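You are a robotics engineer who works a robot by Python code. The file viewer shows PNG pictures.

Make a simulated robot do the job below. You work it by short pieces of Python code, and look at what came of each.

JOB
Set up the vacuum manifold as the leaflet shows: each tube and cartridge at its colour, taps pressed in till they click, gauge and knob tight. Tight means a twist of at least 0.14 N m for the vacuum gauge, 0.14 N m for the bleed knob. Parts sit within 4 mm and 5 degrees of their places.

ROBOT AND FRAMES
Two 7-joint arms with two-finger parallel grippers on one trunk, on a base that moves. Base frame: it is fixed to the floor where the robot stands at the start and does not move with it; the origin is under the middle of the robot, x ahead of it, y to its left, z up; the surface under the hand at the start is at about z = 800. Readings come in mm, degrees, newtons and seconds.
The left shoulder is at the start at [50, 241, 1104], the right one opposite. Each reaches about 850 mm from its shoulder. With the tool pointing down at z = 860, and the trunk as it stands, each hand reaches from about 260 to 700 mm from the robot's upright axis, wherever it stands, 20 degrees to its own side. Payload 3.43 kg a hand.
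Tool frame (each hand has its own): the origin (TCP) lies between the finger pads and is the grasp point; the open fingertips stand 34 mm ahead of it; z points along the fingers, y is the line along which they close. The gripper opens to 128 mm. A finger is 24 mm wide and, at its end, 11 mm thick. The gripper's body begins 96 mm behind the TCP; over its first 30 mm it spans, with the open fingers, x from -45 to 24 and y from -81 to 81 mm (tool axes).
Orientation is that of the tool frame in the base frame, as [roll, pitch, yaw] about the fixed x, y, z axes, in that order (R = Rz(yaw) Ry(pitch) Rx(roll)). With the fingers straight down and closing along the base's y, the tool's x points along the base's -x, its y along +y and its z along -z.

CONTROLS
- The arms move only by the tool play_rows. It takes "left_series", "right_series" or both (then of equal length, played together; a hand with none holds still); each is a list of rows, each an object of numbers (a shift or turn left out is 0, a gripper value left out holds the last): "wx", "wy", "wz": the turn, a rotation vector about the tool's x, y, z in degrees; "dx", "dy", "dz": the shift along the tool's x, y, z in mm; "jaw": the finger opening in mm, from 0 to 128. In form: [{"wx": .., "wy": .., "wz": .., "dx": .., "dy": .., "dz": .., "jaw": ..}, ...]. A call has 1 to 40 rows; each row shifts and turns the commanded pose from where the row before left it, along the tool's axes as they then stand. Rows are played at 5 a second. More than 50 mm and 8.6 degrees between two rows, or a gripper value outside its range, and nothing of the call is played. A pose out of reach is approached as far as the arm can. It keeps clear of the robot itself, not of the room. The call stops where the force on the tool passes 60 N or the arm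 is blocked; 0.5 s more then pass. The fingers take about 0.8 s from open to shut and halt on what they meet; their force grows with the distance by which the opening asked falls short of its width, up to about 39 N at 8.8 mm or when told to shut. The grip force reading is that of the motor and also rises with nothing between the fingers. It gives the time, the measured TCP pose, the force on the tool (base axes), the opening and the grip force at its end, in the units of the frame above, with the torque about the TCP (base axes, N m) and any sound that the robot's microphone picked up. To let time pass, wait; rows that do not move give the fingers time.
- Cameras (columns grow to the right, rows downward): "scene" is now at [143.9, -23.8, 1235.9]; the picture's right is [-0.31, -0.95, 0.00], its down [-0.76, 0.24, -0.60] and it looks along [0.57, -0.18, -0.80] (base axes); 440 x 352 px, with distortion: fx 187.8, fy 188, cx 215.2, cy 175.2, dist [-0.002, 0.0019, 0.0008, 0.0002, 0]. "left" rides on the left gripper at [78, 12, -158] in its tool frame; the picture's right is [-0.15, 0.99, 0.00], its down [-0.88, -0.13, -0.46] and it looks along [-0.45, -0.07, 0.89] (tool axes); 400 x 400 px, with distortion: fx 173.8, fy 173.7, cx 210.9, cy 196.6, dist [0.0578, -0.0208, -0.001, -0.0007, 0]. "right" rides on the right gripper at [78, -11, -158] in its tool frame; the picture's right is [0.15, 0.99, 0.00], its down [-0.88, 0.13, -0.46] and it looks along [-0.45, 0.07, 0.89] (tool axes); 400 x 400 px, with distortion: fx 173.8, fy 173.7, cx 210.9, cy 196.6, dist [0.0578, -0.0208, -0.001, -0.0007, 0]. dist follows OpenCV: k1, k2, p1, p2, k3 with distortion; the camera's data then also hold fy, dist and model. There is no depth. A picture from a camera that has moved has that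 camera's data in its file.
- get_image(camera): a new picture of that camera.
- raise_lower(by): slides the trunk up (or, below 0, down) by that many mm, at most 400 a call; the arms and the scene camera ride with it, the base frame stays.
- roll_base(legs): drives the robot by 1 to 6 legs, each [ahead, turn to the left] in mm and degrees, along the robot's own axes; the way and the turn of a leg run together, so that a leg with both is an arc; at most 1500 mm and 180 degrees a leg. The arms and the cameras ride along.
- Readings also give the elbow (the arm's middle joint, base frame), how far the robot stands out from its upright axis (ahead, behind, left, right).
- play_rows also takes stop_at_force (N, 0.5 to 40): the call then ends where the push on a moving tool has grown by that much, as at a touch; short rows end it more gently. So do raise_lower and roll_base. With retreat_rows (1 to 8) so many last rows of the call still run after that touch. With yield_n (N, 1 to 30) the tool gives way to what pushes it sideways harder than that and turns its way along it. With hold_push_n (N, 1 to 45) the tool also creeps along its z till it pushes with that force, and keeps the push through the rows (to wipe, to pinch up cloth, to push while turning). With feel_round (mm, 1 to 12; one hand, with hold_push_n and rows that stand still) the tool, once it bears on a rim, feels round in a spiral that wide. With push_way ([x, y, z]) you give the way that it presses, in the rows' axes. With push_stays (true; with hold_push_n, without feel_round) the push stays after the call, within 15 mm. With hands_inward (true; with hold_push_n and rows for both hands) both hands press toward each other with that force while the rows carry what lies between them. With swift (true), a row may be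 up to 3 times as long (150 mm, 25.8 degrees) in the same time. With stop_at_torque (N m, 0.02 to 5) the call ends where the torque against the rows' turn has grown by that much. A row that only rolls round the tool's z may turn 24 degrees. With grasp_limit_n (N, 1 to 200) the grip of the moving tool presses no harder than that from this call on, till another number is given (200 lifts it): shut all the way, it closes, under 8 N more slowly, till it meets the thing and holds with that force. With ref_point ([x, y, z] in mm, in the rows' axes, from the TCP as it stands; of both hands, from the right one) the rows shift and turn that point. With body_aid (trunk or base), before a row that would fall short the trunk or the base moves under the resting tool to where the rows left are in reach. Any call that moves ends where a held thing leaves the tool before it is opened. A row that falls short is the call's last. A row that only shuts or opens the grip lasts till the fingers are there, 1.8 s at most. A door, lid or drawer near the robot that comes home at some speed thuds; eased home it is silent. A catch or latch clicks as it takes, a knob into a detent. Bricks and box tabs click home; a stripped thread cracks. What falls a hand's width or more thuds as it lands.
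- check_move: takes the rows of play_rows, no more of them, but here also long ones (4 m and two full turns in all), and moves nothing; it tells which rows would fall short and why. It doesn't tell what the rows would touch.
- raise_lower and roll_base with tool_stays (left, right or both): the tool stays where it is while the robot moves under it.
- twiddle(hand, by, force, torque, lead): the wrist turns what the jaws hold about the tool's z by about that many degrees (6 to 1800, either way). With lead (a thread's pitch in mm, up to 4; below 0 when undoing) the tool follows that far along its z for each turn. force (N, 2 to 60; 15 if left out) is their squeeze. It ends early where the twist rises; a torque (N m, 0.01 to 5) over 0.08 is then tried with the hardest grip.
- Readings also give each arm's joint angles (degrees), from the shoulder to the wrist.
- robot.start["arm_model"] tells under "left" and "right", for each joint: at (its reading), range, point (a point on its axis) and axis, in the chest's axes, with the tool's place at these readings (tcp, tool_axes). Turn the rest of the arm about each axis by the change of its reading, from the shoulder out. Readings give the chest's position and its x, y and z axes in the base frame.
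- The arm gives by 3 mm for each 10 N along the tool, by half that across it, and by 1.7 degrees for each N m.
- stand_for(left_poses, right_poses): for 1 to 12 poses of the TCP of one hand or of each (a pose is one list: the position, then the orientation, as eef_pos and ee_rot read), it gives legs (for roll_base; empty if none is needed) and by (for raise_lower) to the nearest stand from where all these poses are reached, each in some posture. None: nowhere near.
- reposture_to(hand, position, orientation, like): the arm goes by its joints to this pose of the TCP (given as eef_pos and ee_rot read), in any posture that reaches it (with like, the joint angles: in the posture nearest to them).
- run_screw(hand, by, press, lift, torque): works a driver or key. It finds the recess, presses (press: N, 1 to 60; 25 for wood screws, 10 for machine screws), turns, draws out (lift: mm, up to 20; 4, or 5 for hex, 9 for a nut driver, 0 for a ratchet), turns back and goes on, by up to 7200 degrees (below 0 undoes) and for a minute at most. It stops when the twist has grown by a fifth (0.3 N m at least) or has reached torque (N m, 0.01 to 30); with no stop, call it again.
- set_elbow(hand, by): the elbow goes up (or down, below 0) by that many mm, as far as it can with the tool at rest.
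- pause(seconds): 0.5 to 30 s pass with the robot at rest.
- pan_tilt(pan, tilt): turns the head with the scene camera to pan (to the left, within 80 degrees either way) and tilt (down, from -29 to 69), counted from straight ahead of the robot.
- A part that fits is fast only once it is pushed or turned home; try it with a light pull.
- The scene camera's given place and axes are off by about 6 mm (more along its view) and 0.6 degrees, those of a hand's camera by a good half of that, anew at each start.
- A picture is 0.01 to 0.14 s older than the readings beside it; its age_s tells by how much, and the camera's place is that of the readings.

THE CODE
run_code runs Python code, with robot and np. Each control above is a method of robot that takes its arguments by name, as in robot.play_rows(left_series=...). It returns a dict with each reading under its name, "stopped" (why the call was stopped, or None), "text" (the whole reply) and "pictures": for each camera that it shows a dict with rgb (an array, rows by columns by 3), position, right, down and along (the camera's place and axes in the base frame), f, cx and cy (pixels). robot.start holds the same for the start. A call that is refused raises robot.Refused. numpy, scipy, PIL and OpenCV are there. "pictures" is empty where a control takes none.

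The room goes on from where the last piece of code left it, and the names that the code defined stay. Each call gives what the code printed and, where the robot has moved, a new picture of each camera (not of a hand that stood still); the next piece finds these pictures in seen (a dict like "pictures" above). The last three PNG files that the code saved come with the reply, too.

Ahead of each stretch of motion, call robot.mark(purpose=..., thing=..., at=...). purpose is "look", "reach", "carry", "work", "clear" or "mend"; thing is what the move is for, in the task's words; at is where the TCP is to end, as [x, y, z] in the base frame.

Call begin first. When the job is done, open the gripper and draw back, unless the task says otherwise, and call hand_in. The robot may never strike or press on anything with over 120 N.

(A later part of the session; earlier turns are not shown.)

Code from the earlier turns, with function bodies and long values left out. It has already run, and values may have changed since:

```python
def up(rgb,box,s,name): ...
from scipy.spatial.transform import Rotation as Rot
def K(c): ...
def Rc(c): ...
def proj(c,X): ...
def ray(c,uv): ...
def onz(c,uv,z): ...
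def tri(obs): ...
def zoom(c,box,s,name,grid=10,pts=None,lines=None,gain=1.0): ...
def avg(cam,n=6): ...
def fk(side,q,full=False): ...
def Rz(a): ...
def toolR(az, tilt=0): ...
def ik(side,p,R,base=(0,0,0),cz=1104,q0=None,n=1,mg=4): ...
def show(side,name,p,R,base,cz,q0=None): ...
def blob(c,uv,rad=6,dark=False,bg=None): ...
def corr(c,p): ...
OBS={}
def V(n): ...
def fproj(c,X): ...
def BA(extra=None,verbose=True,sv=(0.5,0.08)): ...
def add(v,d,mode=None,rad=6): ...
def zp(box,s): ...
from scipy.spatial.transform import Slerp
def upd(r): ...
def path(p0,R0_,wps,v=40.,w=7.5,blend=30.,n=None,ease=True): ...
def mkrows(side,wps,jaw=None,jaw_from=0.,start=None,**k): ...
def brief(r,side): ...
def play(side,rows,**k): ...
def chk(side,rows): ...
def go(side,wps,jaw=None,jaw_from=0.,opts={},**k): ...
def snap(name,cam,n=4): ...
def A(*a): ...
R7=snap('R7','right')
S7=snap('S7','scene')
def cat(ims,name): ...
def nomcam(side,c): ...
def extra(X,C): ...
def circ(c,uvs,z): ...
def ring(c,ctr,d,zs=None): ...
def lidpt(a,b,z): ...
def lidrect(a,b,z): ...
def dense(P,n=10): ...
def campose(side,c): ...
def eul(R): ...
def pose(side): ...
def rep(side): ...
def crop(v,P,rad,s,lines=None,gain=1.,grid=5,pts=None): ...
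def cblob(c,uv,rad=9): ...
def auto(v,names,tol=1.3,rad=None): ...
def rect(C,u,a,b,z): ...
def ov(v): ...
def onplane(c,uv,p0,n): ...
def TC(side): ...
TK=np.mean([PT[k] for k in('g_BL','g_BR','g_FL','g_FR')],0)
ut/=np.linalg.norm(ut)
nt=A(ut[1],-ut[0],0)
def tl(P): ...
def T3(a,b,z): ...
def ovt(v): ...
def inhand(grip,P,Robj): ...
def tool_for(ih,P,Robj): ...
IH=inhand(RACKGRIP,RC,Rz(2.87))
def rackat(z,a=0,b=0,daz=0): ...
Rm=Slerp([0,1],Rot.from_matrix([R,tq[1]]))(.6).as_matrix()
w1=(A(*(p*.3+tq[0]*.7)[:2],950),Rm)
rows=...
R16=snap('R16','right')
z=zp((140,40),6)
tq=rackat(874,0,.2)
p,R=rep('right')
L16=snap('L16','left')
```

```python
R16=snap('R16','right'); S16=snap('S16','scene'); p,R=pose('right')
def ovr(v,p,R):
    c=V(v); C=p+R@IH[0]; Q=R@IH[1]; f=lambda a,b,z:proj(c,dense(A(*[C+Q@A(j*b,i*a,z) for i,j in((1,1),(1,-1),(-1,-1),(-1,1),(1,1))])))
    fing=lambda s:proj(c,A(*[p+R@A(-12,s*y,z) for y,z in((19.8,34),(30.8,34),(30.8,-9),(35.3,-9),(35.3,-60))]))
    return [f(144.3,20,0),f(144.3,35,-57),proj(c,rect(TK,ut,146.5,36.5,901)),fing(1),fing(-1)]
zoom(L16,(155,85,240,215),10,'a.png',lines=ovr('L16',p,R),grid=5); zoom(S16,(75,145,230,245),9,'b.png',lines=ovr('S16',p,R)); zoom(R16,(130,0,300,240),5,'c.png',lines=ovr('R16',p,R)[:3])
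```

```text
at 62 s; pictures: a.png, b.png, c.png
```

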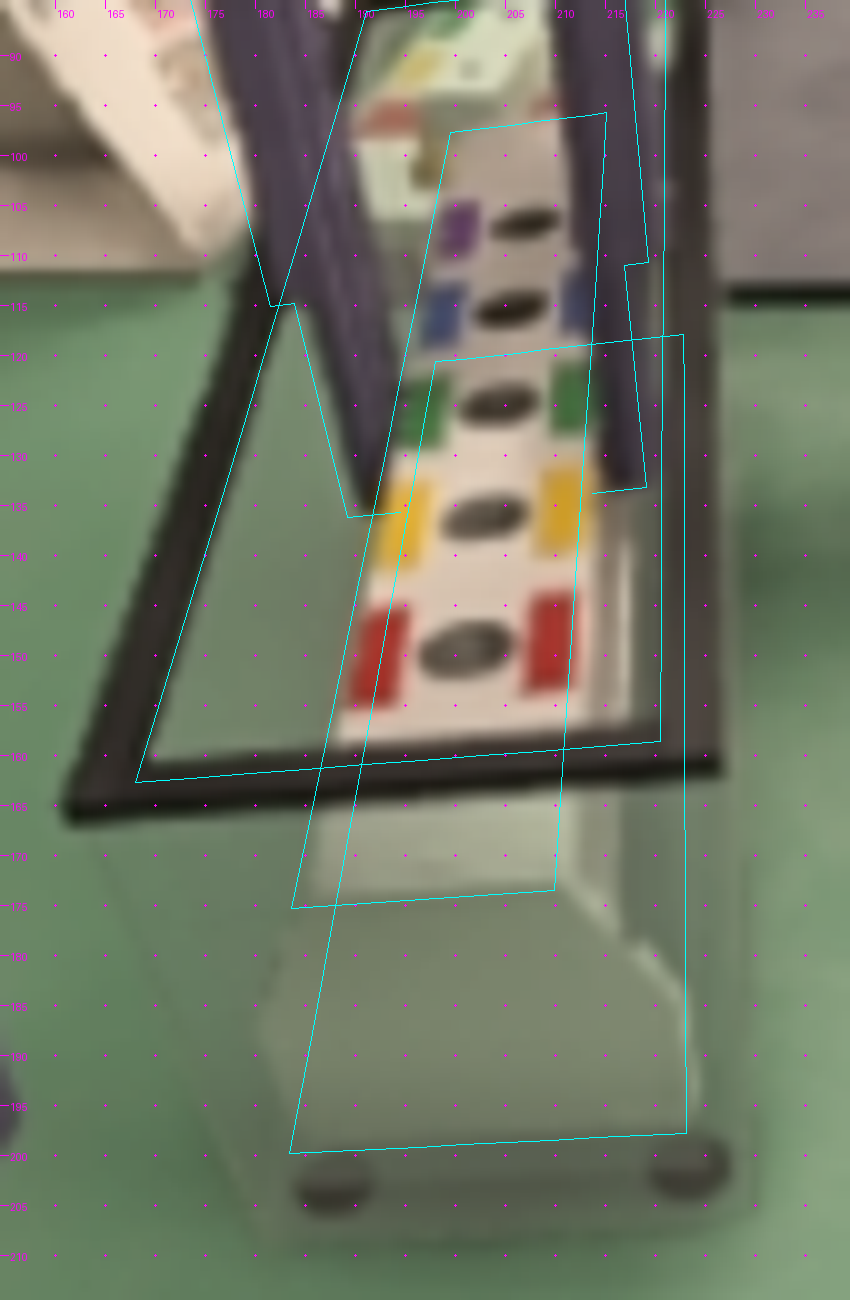

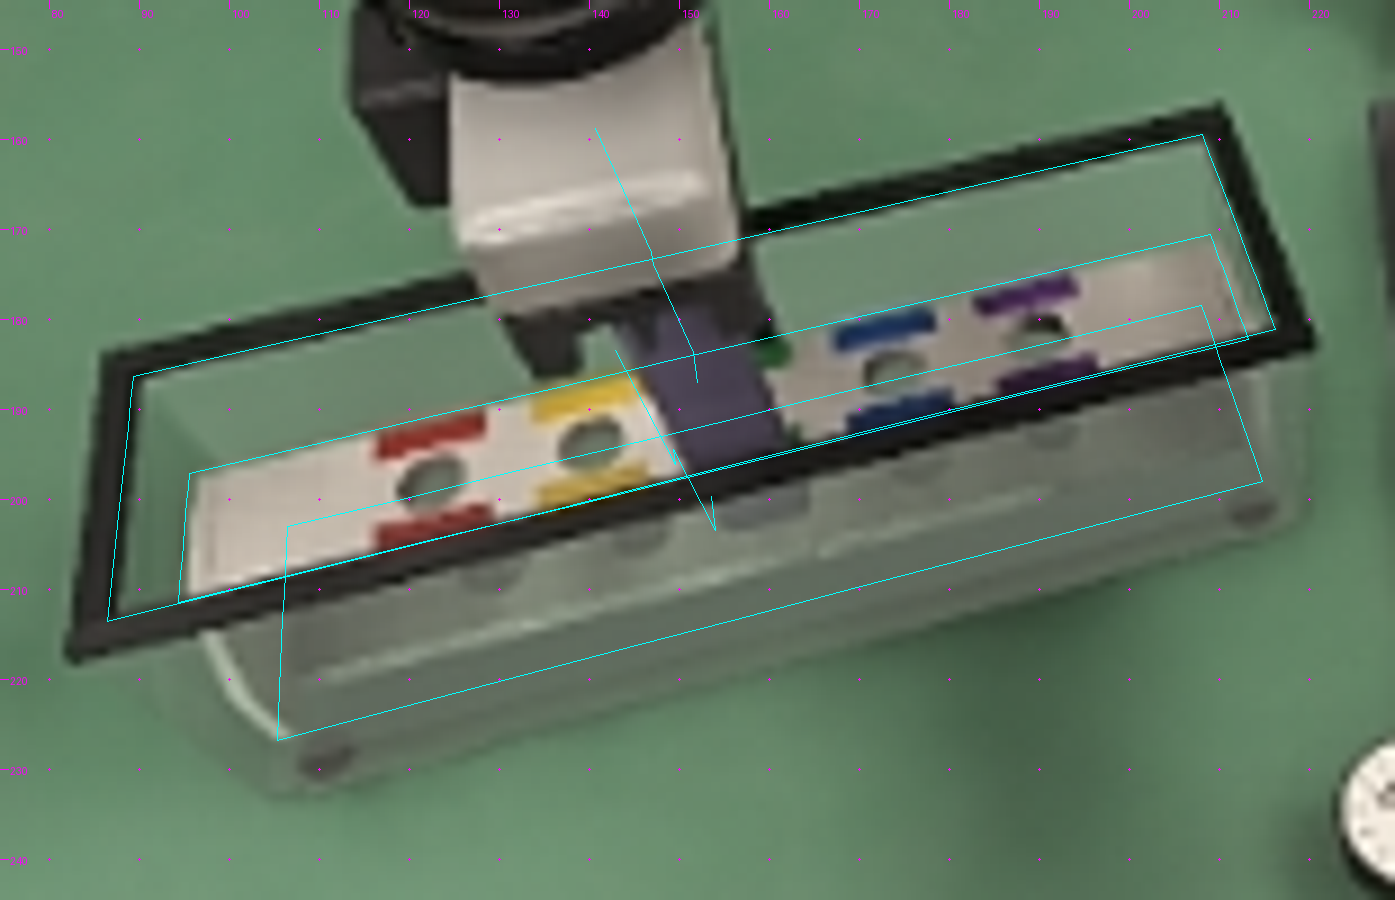

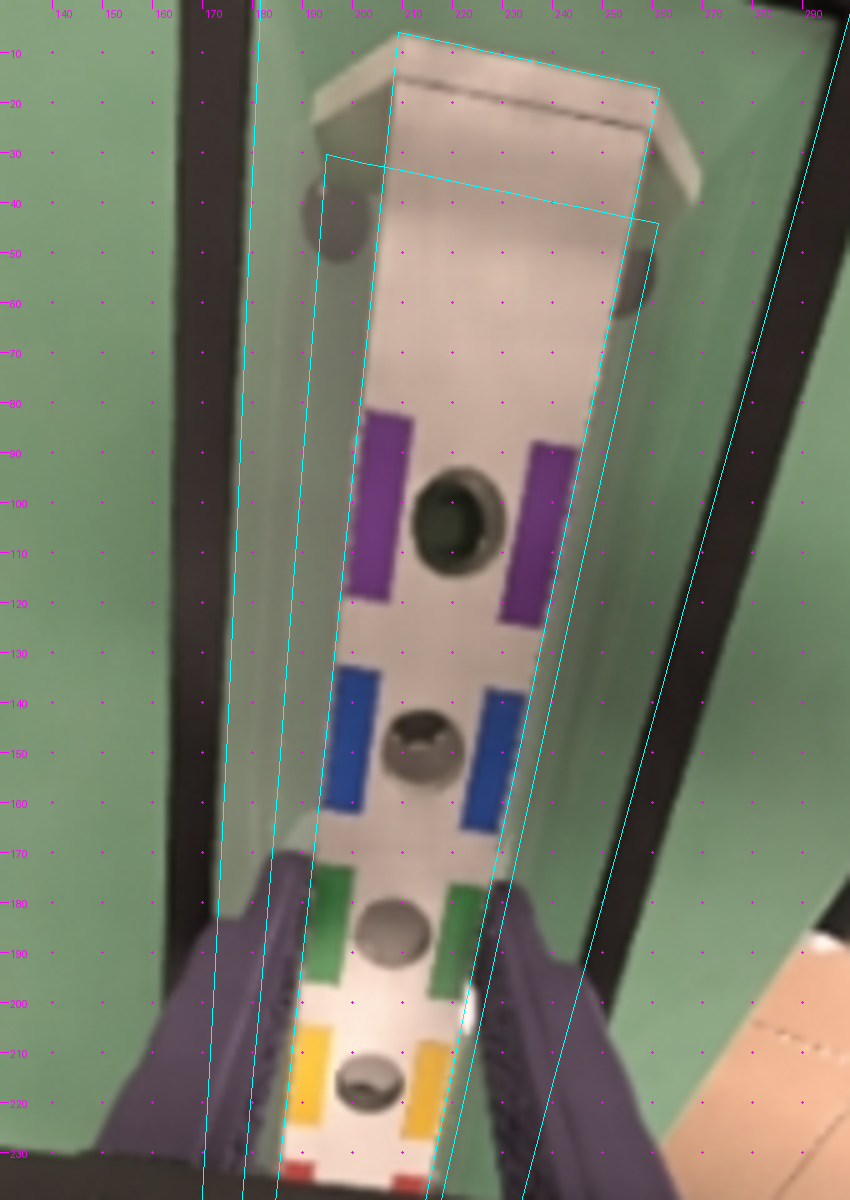

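```python
robot.mark(purpose='clear',thing='rack',at=[550,205,960])
p,R=pose('right'); d=R.T@(nt*1.0)
r=play('right',[dict(dx=d[0],dy=d[1],dz=0),dict(jaw=44)]); p,R=rep('right')
L17=snap('L17','left'); R17=snap('R17','right')
cat([zoom(L16,(155,85,240,215),8,'/tmp/t.bmp',grid=5),zoom(L17,(155,85,240,215),8,'/tmp/t.bmp',grid=5)],'a.png'); zoom(R17,(130,0,300,240),5,'c.png',lines=ovr('R17',p,R)[:3])
```

```text
t 62.5 right pos [550.4, 203.9, 893.1] rot [179.3, 0.7, -73.2] F [3.5, 1.4, -0.7] M [-0.04, 0.06, -0.04] w 39.9 g 0.1 q [  97.    6. -104.   87.   99.  -77.  -11.] cz 1155.9
    right joints allow a turn about the tool's z of: [200.0, -160.0]
    stops so far: 1
   cam-pose [550.96 203.51 893.77] [179.27   0.59 -73.36]
at 63 s; pictures: scene, a.png, c.png
```

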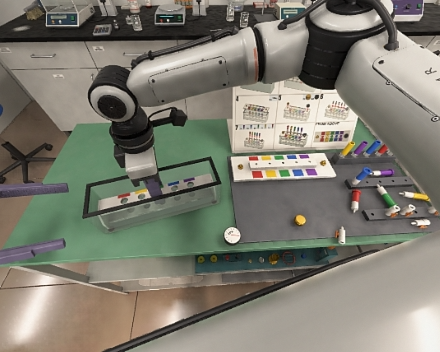

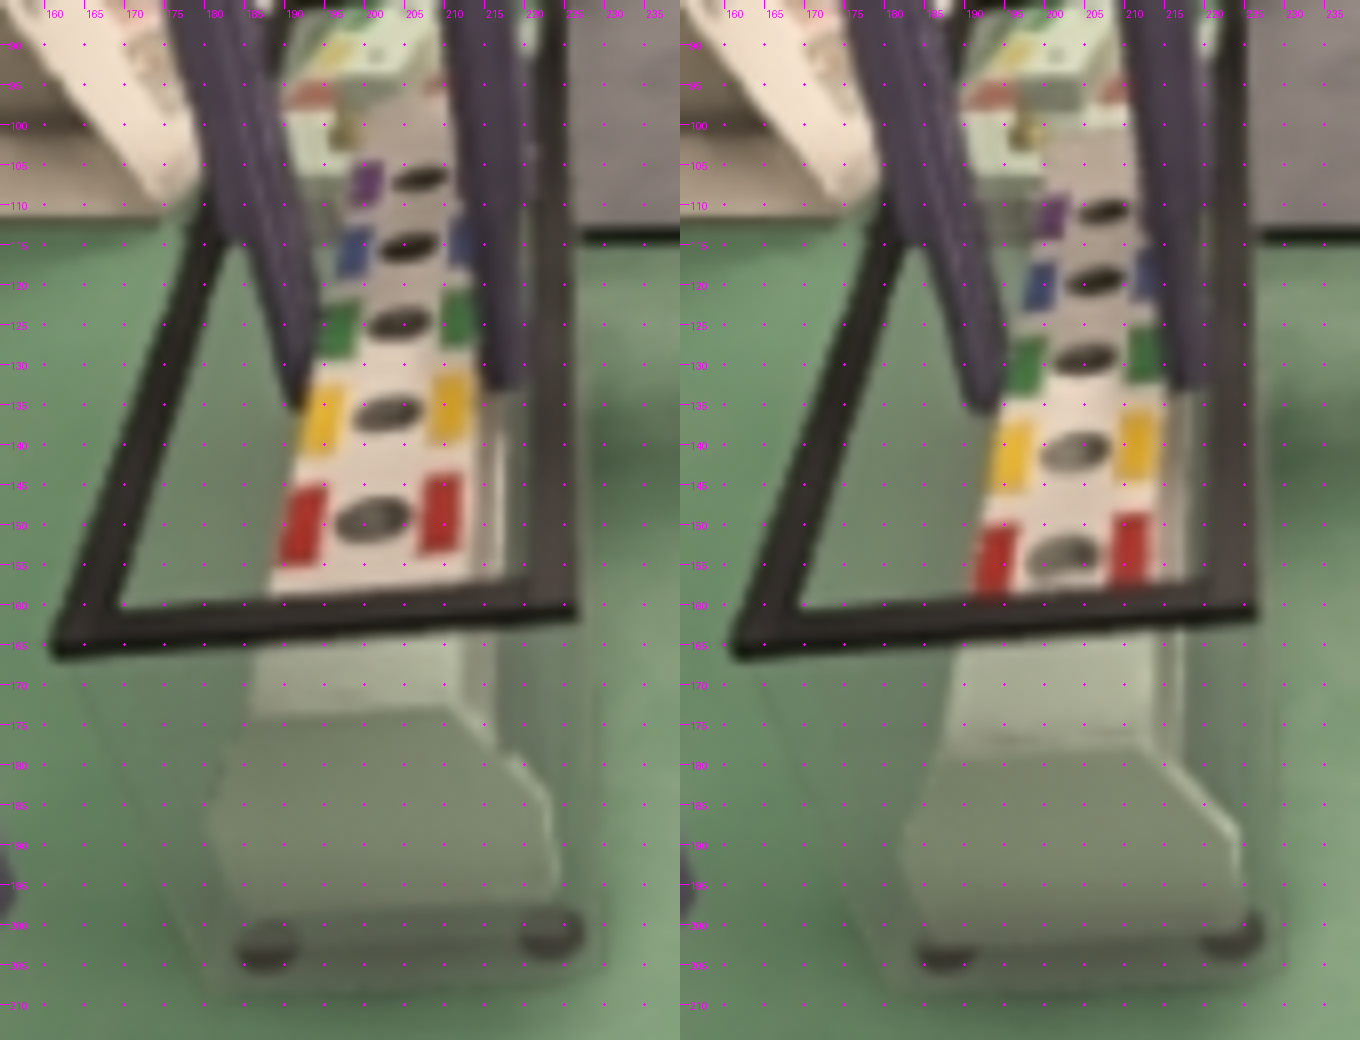

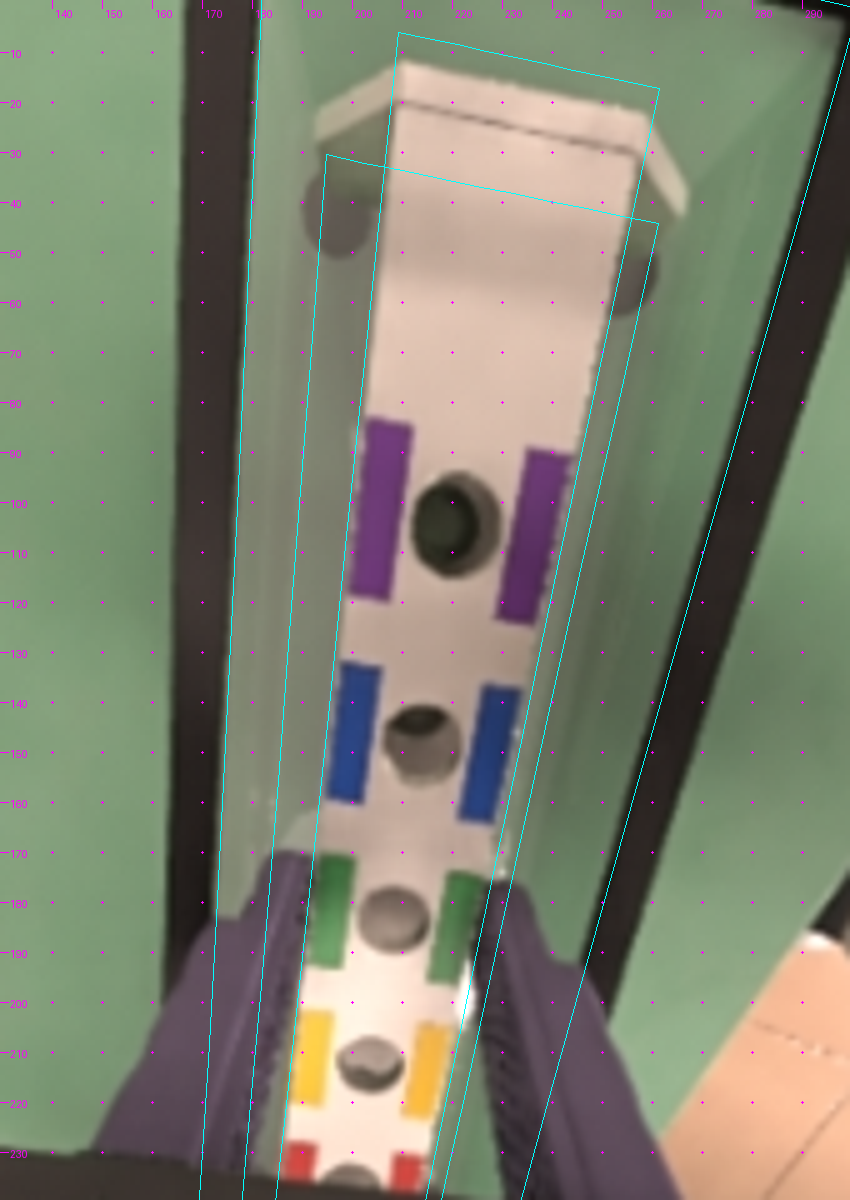

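```python
r=play('right',[dict(jaw=40.5,dz=-1),dict(dz=-3),dict(dz=-5),dict(dz=-8)],stop_at_force=12); p,R=rep('right')
R18=snap('R18','right'); L18=snap('L18','left'); S18=snap('S18','scene')
zoom(S18,(320,125,440,245),10,'a.png',grid=5); zoom(S7,(215,90,325,200),11,'b.png',grid=5);  zoom(R7,(15,110,115,205),12,'c.png',grid=5)
```

```text
t 63.8 right pos [550.5, 204.9, 893.8] rot [179.4, 0.4, -73.5] F [2.2, -0.2, -1.4] M [-0.02, 0.04, 0.09] w 39.9 g 0.0 q [  97.    6. -103.   87.   99.  -78.  -11.] cz 1156.0
    right joints allow a turn about the tool's z of: [200.0, -160.0]
    stops so far: 1
    stopped in row 4 (right hand): the force on the tool changed by as much as was asked; the commanded pose now lies on the row's line, as far along as the tool got
   cam-pose [549.35 204.44 894.31] [179.35   0.56 -73.41]
at 64 s; pictures: scene, a.png, b.png, c.png
```

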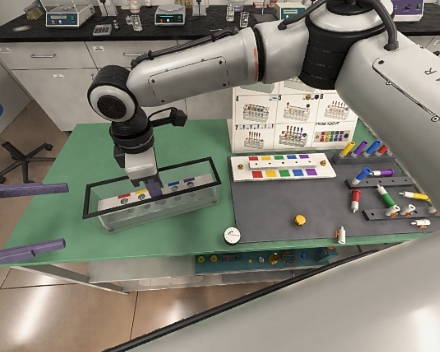

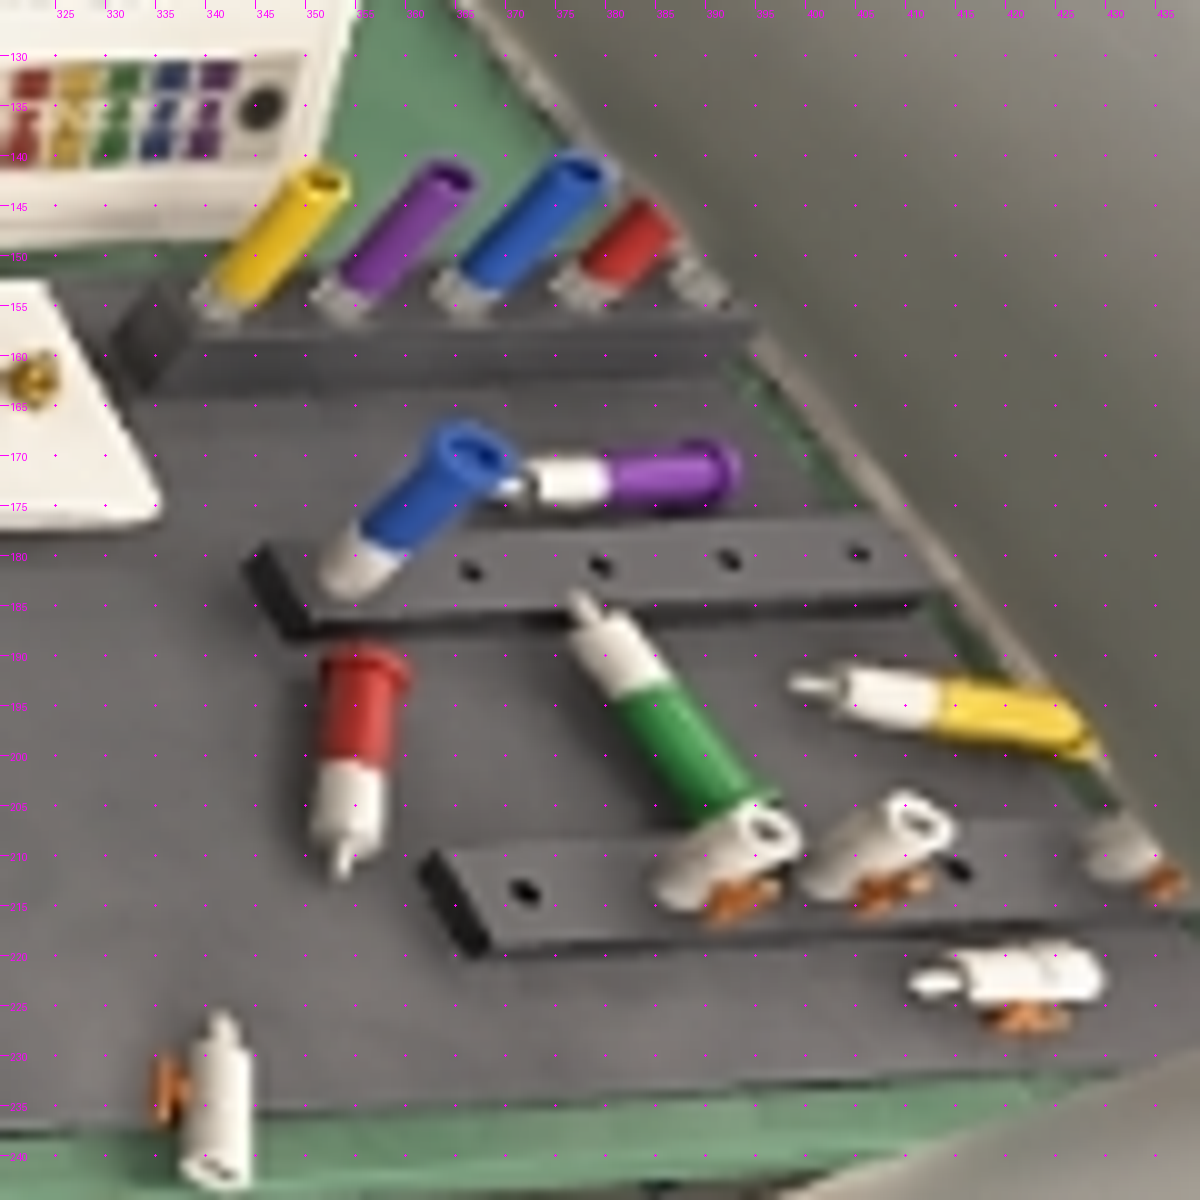

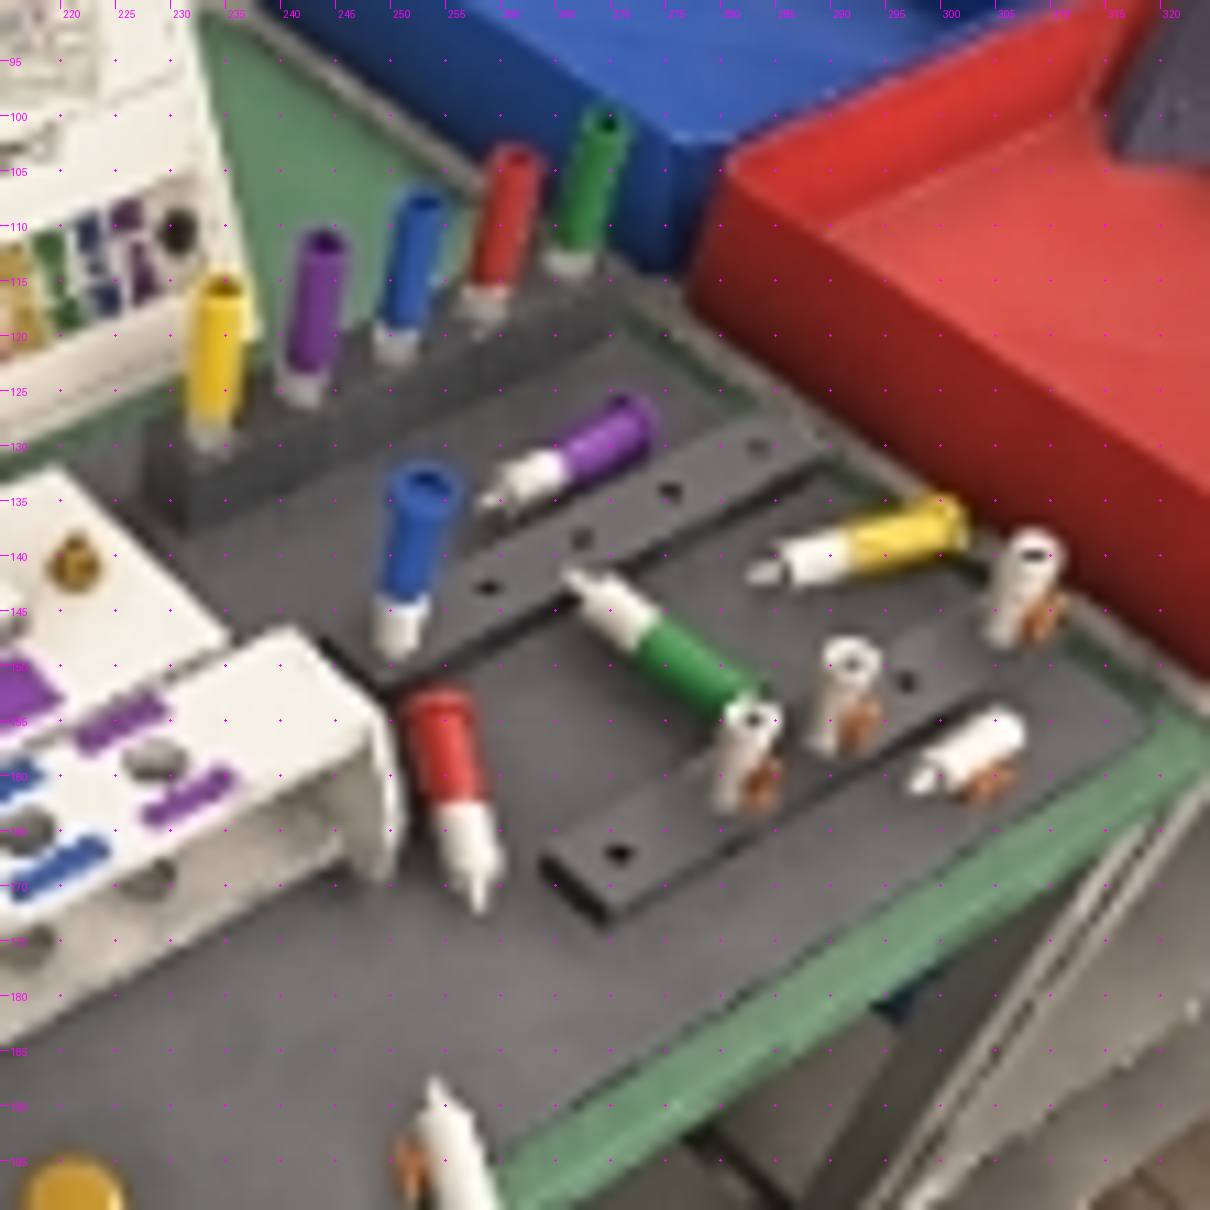

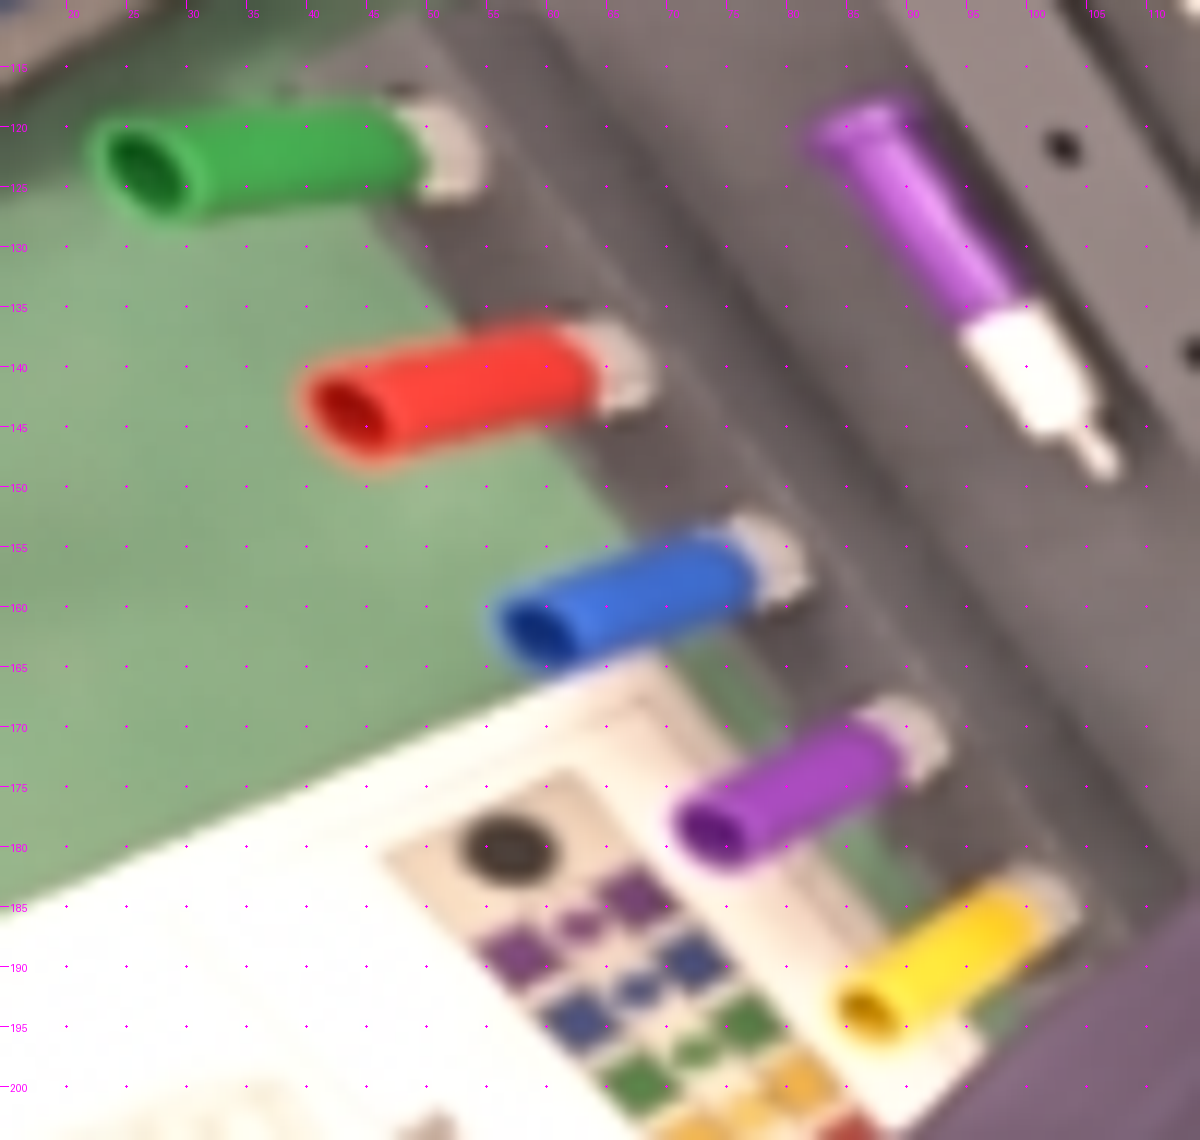

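```python
robot.mark(purpose='mend',thing='rack',at=[550,205,915])
r=play('right',[dict(dz=-1.5),dict(dz=-2),dict(dz=-3),dict(dz=-4),dict(dz=-5),dict(dz=-5)],stop_at_force=12); p,R=rep('right')
L18=snap('L18','left'); R18=snap('R18','right')
cat([zoom(L17,(155,85,240,215),8,'/tmp/t.bmp',grid=5),zoom(L18,(155,85,240,215),8,'/tmp/t.bmp',grid=5)],'a.png')
```

```text
t 65.2 right pos [548.4, 203.8, 896.3] rot [179.3, 0.2, -73.4] F [0.6, 0.4, -0.3] M [-0.02, 0.02, 0.03] w 39.9 g 0.0 q [  97.    6. -103.   87.   98.  -78.  -11.] cz 1156.0
    right joints allow a turn about the tool's z of: [200.0, -160.0]
    stops so far: 1
    stopped in row 4 (right hand): the force on the tool changed by as much as was asked; the commanded pose now lies on the row's line, as far along as the tool got
   cam-pose [548.66 204.62 894.92] [179.4    0.28 -73.38]
at 65 s; pictures: scene, a.png
```

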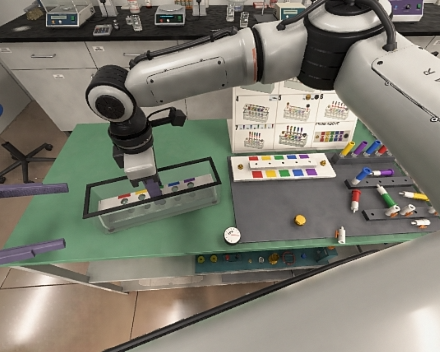

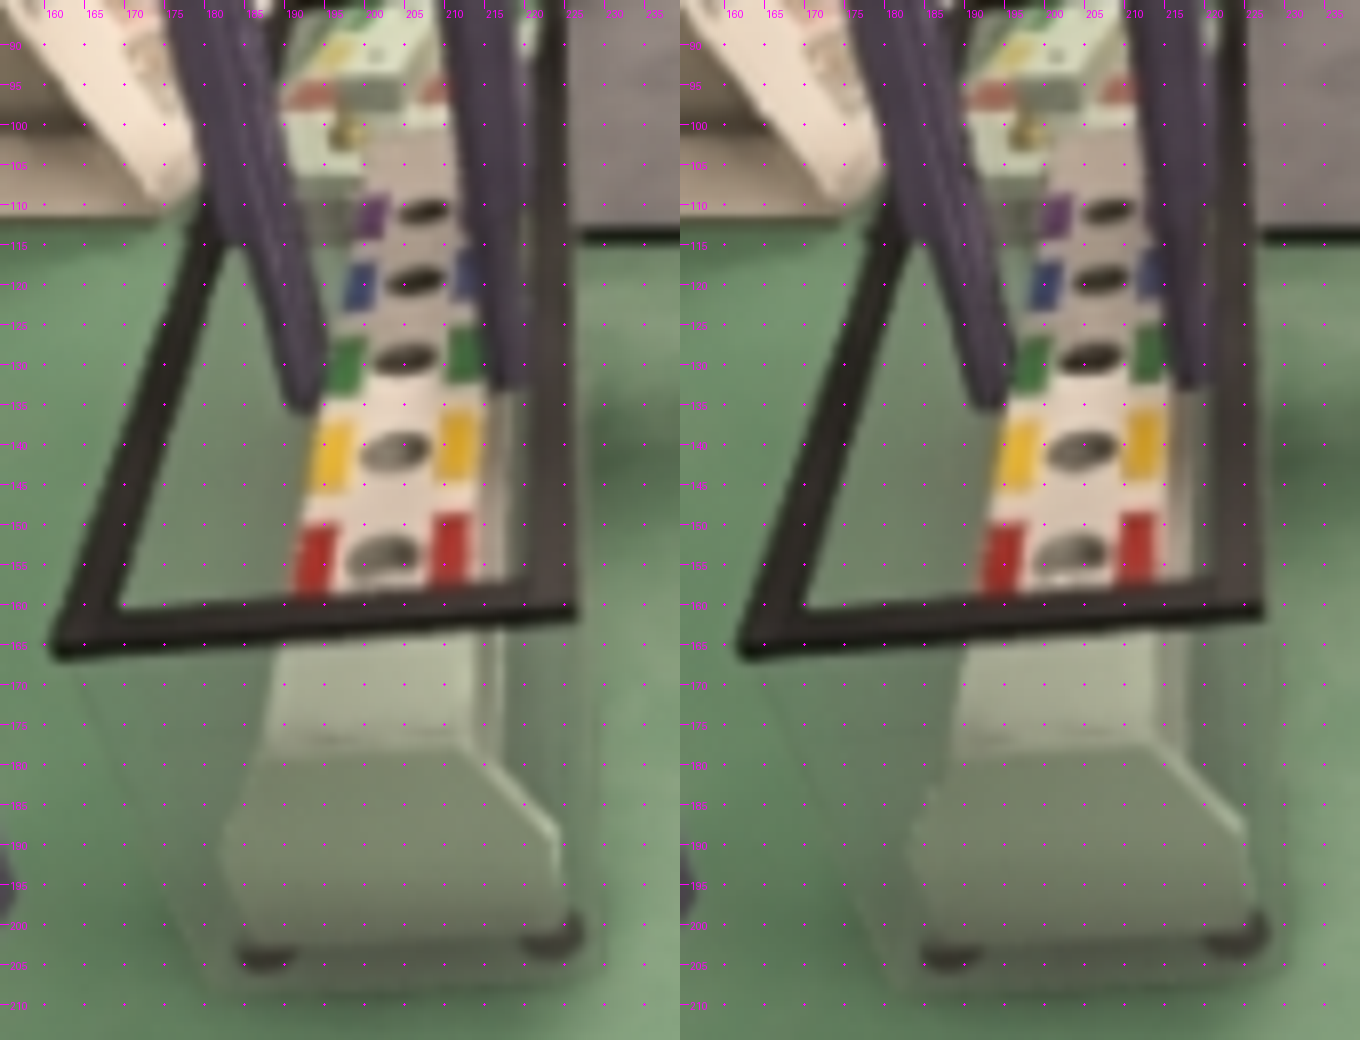

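```python
r=play('right',[dict(jaw=0)],grasp_limit_n=1)
r=play('right',[dict(dz=-1.5),dict(dz=-2),dict(dz=-2),dict(dz=-1.5)],stop_at_force=10); p,R=rep('right')
L19=snap('L19','left')
cat([zoom(L18,(155,85,240,215),8,'/tmp/t.bmp',grid=5),zoom(L19,(155,85,240,215),8,'/tmp/t.bmp',grid=5)],'a.png')
```

```text
t 66.2 right pos [548.4, 203.8, 896.1] rot [179.4, 0.4, -73.4] F [0.1, 0.0, -0.2] M [0.01, 0.03, -0.02] w 40.1 g 3.8 q [  97.    6. -103.   87.   98.  -78.  -10.] cz 1155.9
    left_mean force: [-0.18, 0.08, 0.02]
    right_mean force: [0.24, -0.11, 0.08]
    right joints allow a turn about the tool's z of: [200.0, -160.0]
    stops so far: 1
t 67.3 right pos [549.8, 204.6, 901.8] rot [179.3, 0.4, -73.4] F [0.4, -0.9, -1.1] M [0.01, 0.0, -0.03] w 40.1 g 3.4 q [  98.    6. -102.   87.   99.  -79.  -11.] cz 1155.9
    right joints allow a turn about the tool's z of: [200.0, -160.0]
    stops so far: 1
   cam-pose [549.53 204.77 900.58] [179.39   0.4  -73.46]
at 67 s; pictures: scene, right, a.png
```

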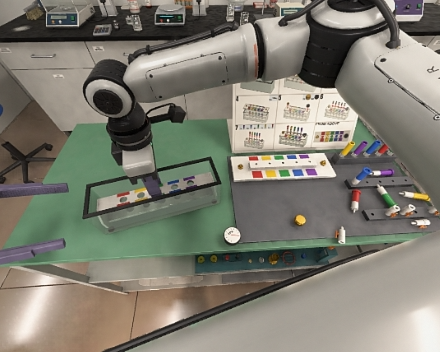

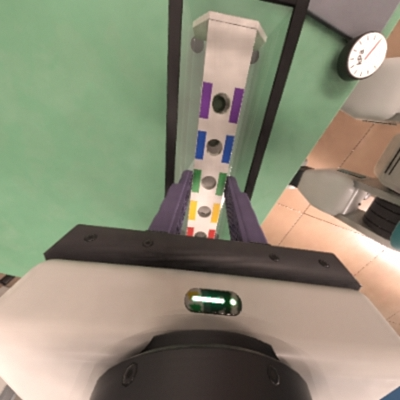

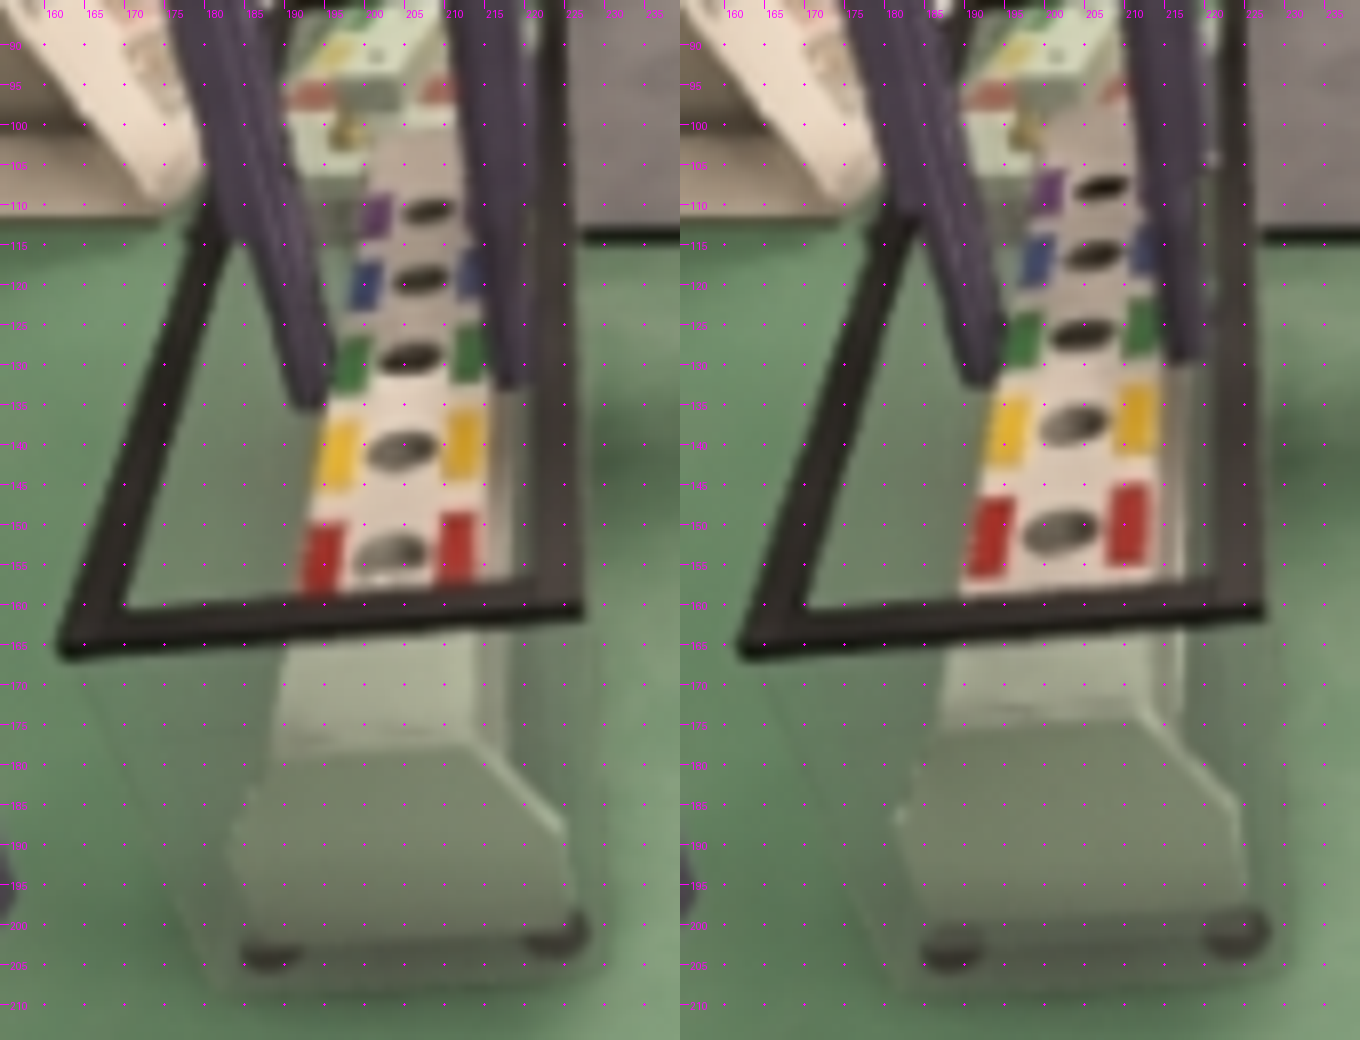

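```python
r=play('right',[dict(dz=2),dict(jaw=44.5)],grasp_limit_n=200); p,R=rep('right')
z=zp((15,110),12); add('R7',dict(u_g=z(148,171),u_r=z(351,416),u_b=z(540,631),u_p=z(712,834),u_y=z(869,1013)))
z=zp((215,90),11); add('S7',dict(u_y=z(225,288),u_p=z(326,241),u_b=z(425,203),u_r=z(520,160),u_g=z(608,121),cB=z(428,481)))
z=zp((320,125),10); add('S18',dict(u_y=z(323,181),u_p=z(449,178),u_b=z(582,170),cB=z(479,453)))
z=zp((0,0),3.4); add('R11',dict(u_y=z(490,20),cB=z(709,72)))
z=zp((120,100),5.5); add('R2',dict(u_y=z(499,718),u_p=z(422,729),cB=z(470,543)))
for k in ['u_'+c for c in 'ypbrg']+['cB']: print(k,*tri([(V(v),uv) for (v,q),uv in OBS.items() if q==k]))
z=zp((15,110),12); 
print('base R7',onz(V('R7'),[z(447,152),z(615,365),z(770,558),z(910,738),z(1045,905)],832))
```

```text
t 68.2 right pos [549.5, 204.4, 899.8] rot [179.4, 0.4, -73.4] F [0.7, 0.0, -0.6] M [-0.04, -0.01, 0.02] w 45.0 g 0.1 q [  97.    6. -103.   87.   99.  -78.  -11.] cz 1156.0
    right joints allow a turn about the tool's z of: [200.0, -160.0]
    stops so far: 1
   cam-pose [550.   205.66 898.67] [179.41   0.32 -73.41]
u_y [ 699.5  -350.36  889.14] [0.1, 0.3, 1.1, 0.7, 1.7]
u_p [ 701.51 -389.31  889.58] [0.5, 1.1, 0.7, 1.1]
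u_b [ 704.05 -430.08  889.17] [0.5, 0.5, 1.0]
u_r [ 704.41 -468.94  890.89] [0.0, 0.0]
u_g [ 707.05 -508.79  890.09] [0.5, 0.5]
cB [ 604.53 -354.95  881.34] [1.0, 0.2, 0.6, 1.4]
base R7 [[ 707.51 -507.46  832.  ]
 [ 705.66 -467.84  832.  ]
 [ 703.45 -428.45  832.  ]
 [ 702.06 -388.63  832.  ]
 [ 699.6  -347.98  832.  ]]
at 68 s; pictures: scene, right
```

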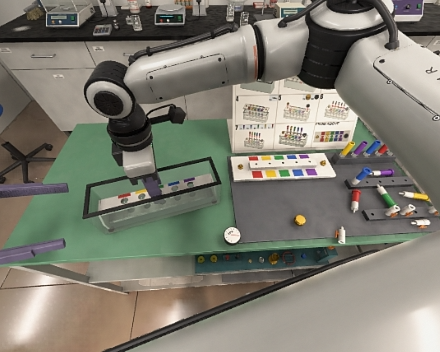

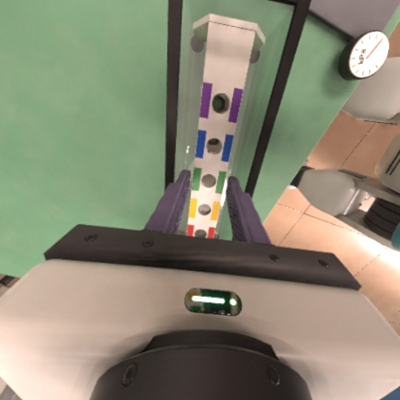

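```python
R20=snap('R20','right'); L20=snap('L20','left')
p,R=pose('right')
robot.mark(purpose='reach',thing='yellow tube',at=[699.5,-350,908])
rows=mkrows('right',[(p+[0,0,85],R),((699.5,-349.5,985),toolR(93)),((699.5,-349.5,940),toolR(93))],jaw=32,jaw_from=.2,blend=40)
t=chk('right',rows); print(len(rows),t)
if 'every row' in t:
    r=play('right',rows); rep('right')
    R21=snap('R21','right'); L21=snap('L21','left'); S21=snap('S21','scene')
    zoom(R21,(100,0,400,240),4.5,'a.png'); zoom(S21,(75,145,230,245),9,'b.png',lines=ovt('S21')); zoom(L21,(155,70,240,215),9,'c.png',grid=5)
```

```text
20 every row is in reach
t 72.6 right pos [700.6, -348.7, 940.5] rot [179.8, -0.2, -86.6] F [-0.6, -0.2, 0.3] M [0.02, 0.0, 0.03] w 32.0 g 0.0 q [101.  82. -99.  86.  91. -92. -72.] cz 1157.5
    right joints allow a turn about the tool's z of: [240.0, -100.0]
    stops so far: 1
   cam-pose [ 700.42 -349.37  939.45] [179.81  -0.21 -86.83]
at 73 s; pictures: scene, right, a.png, b.png, c.png
```

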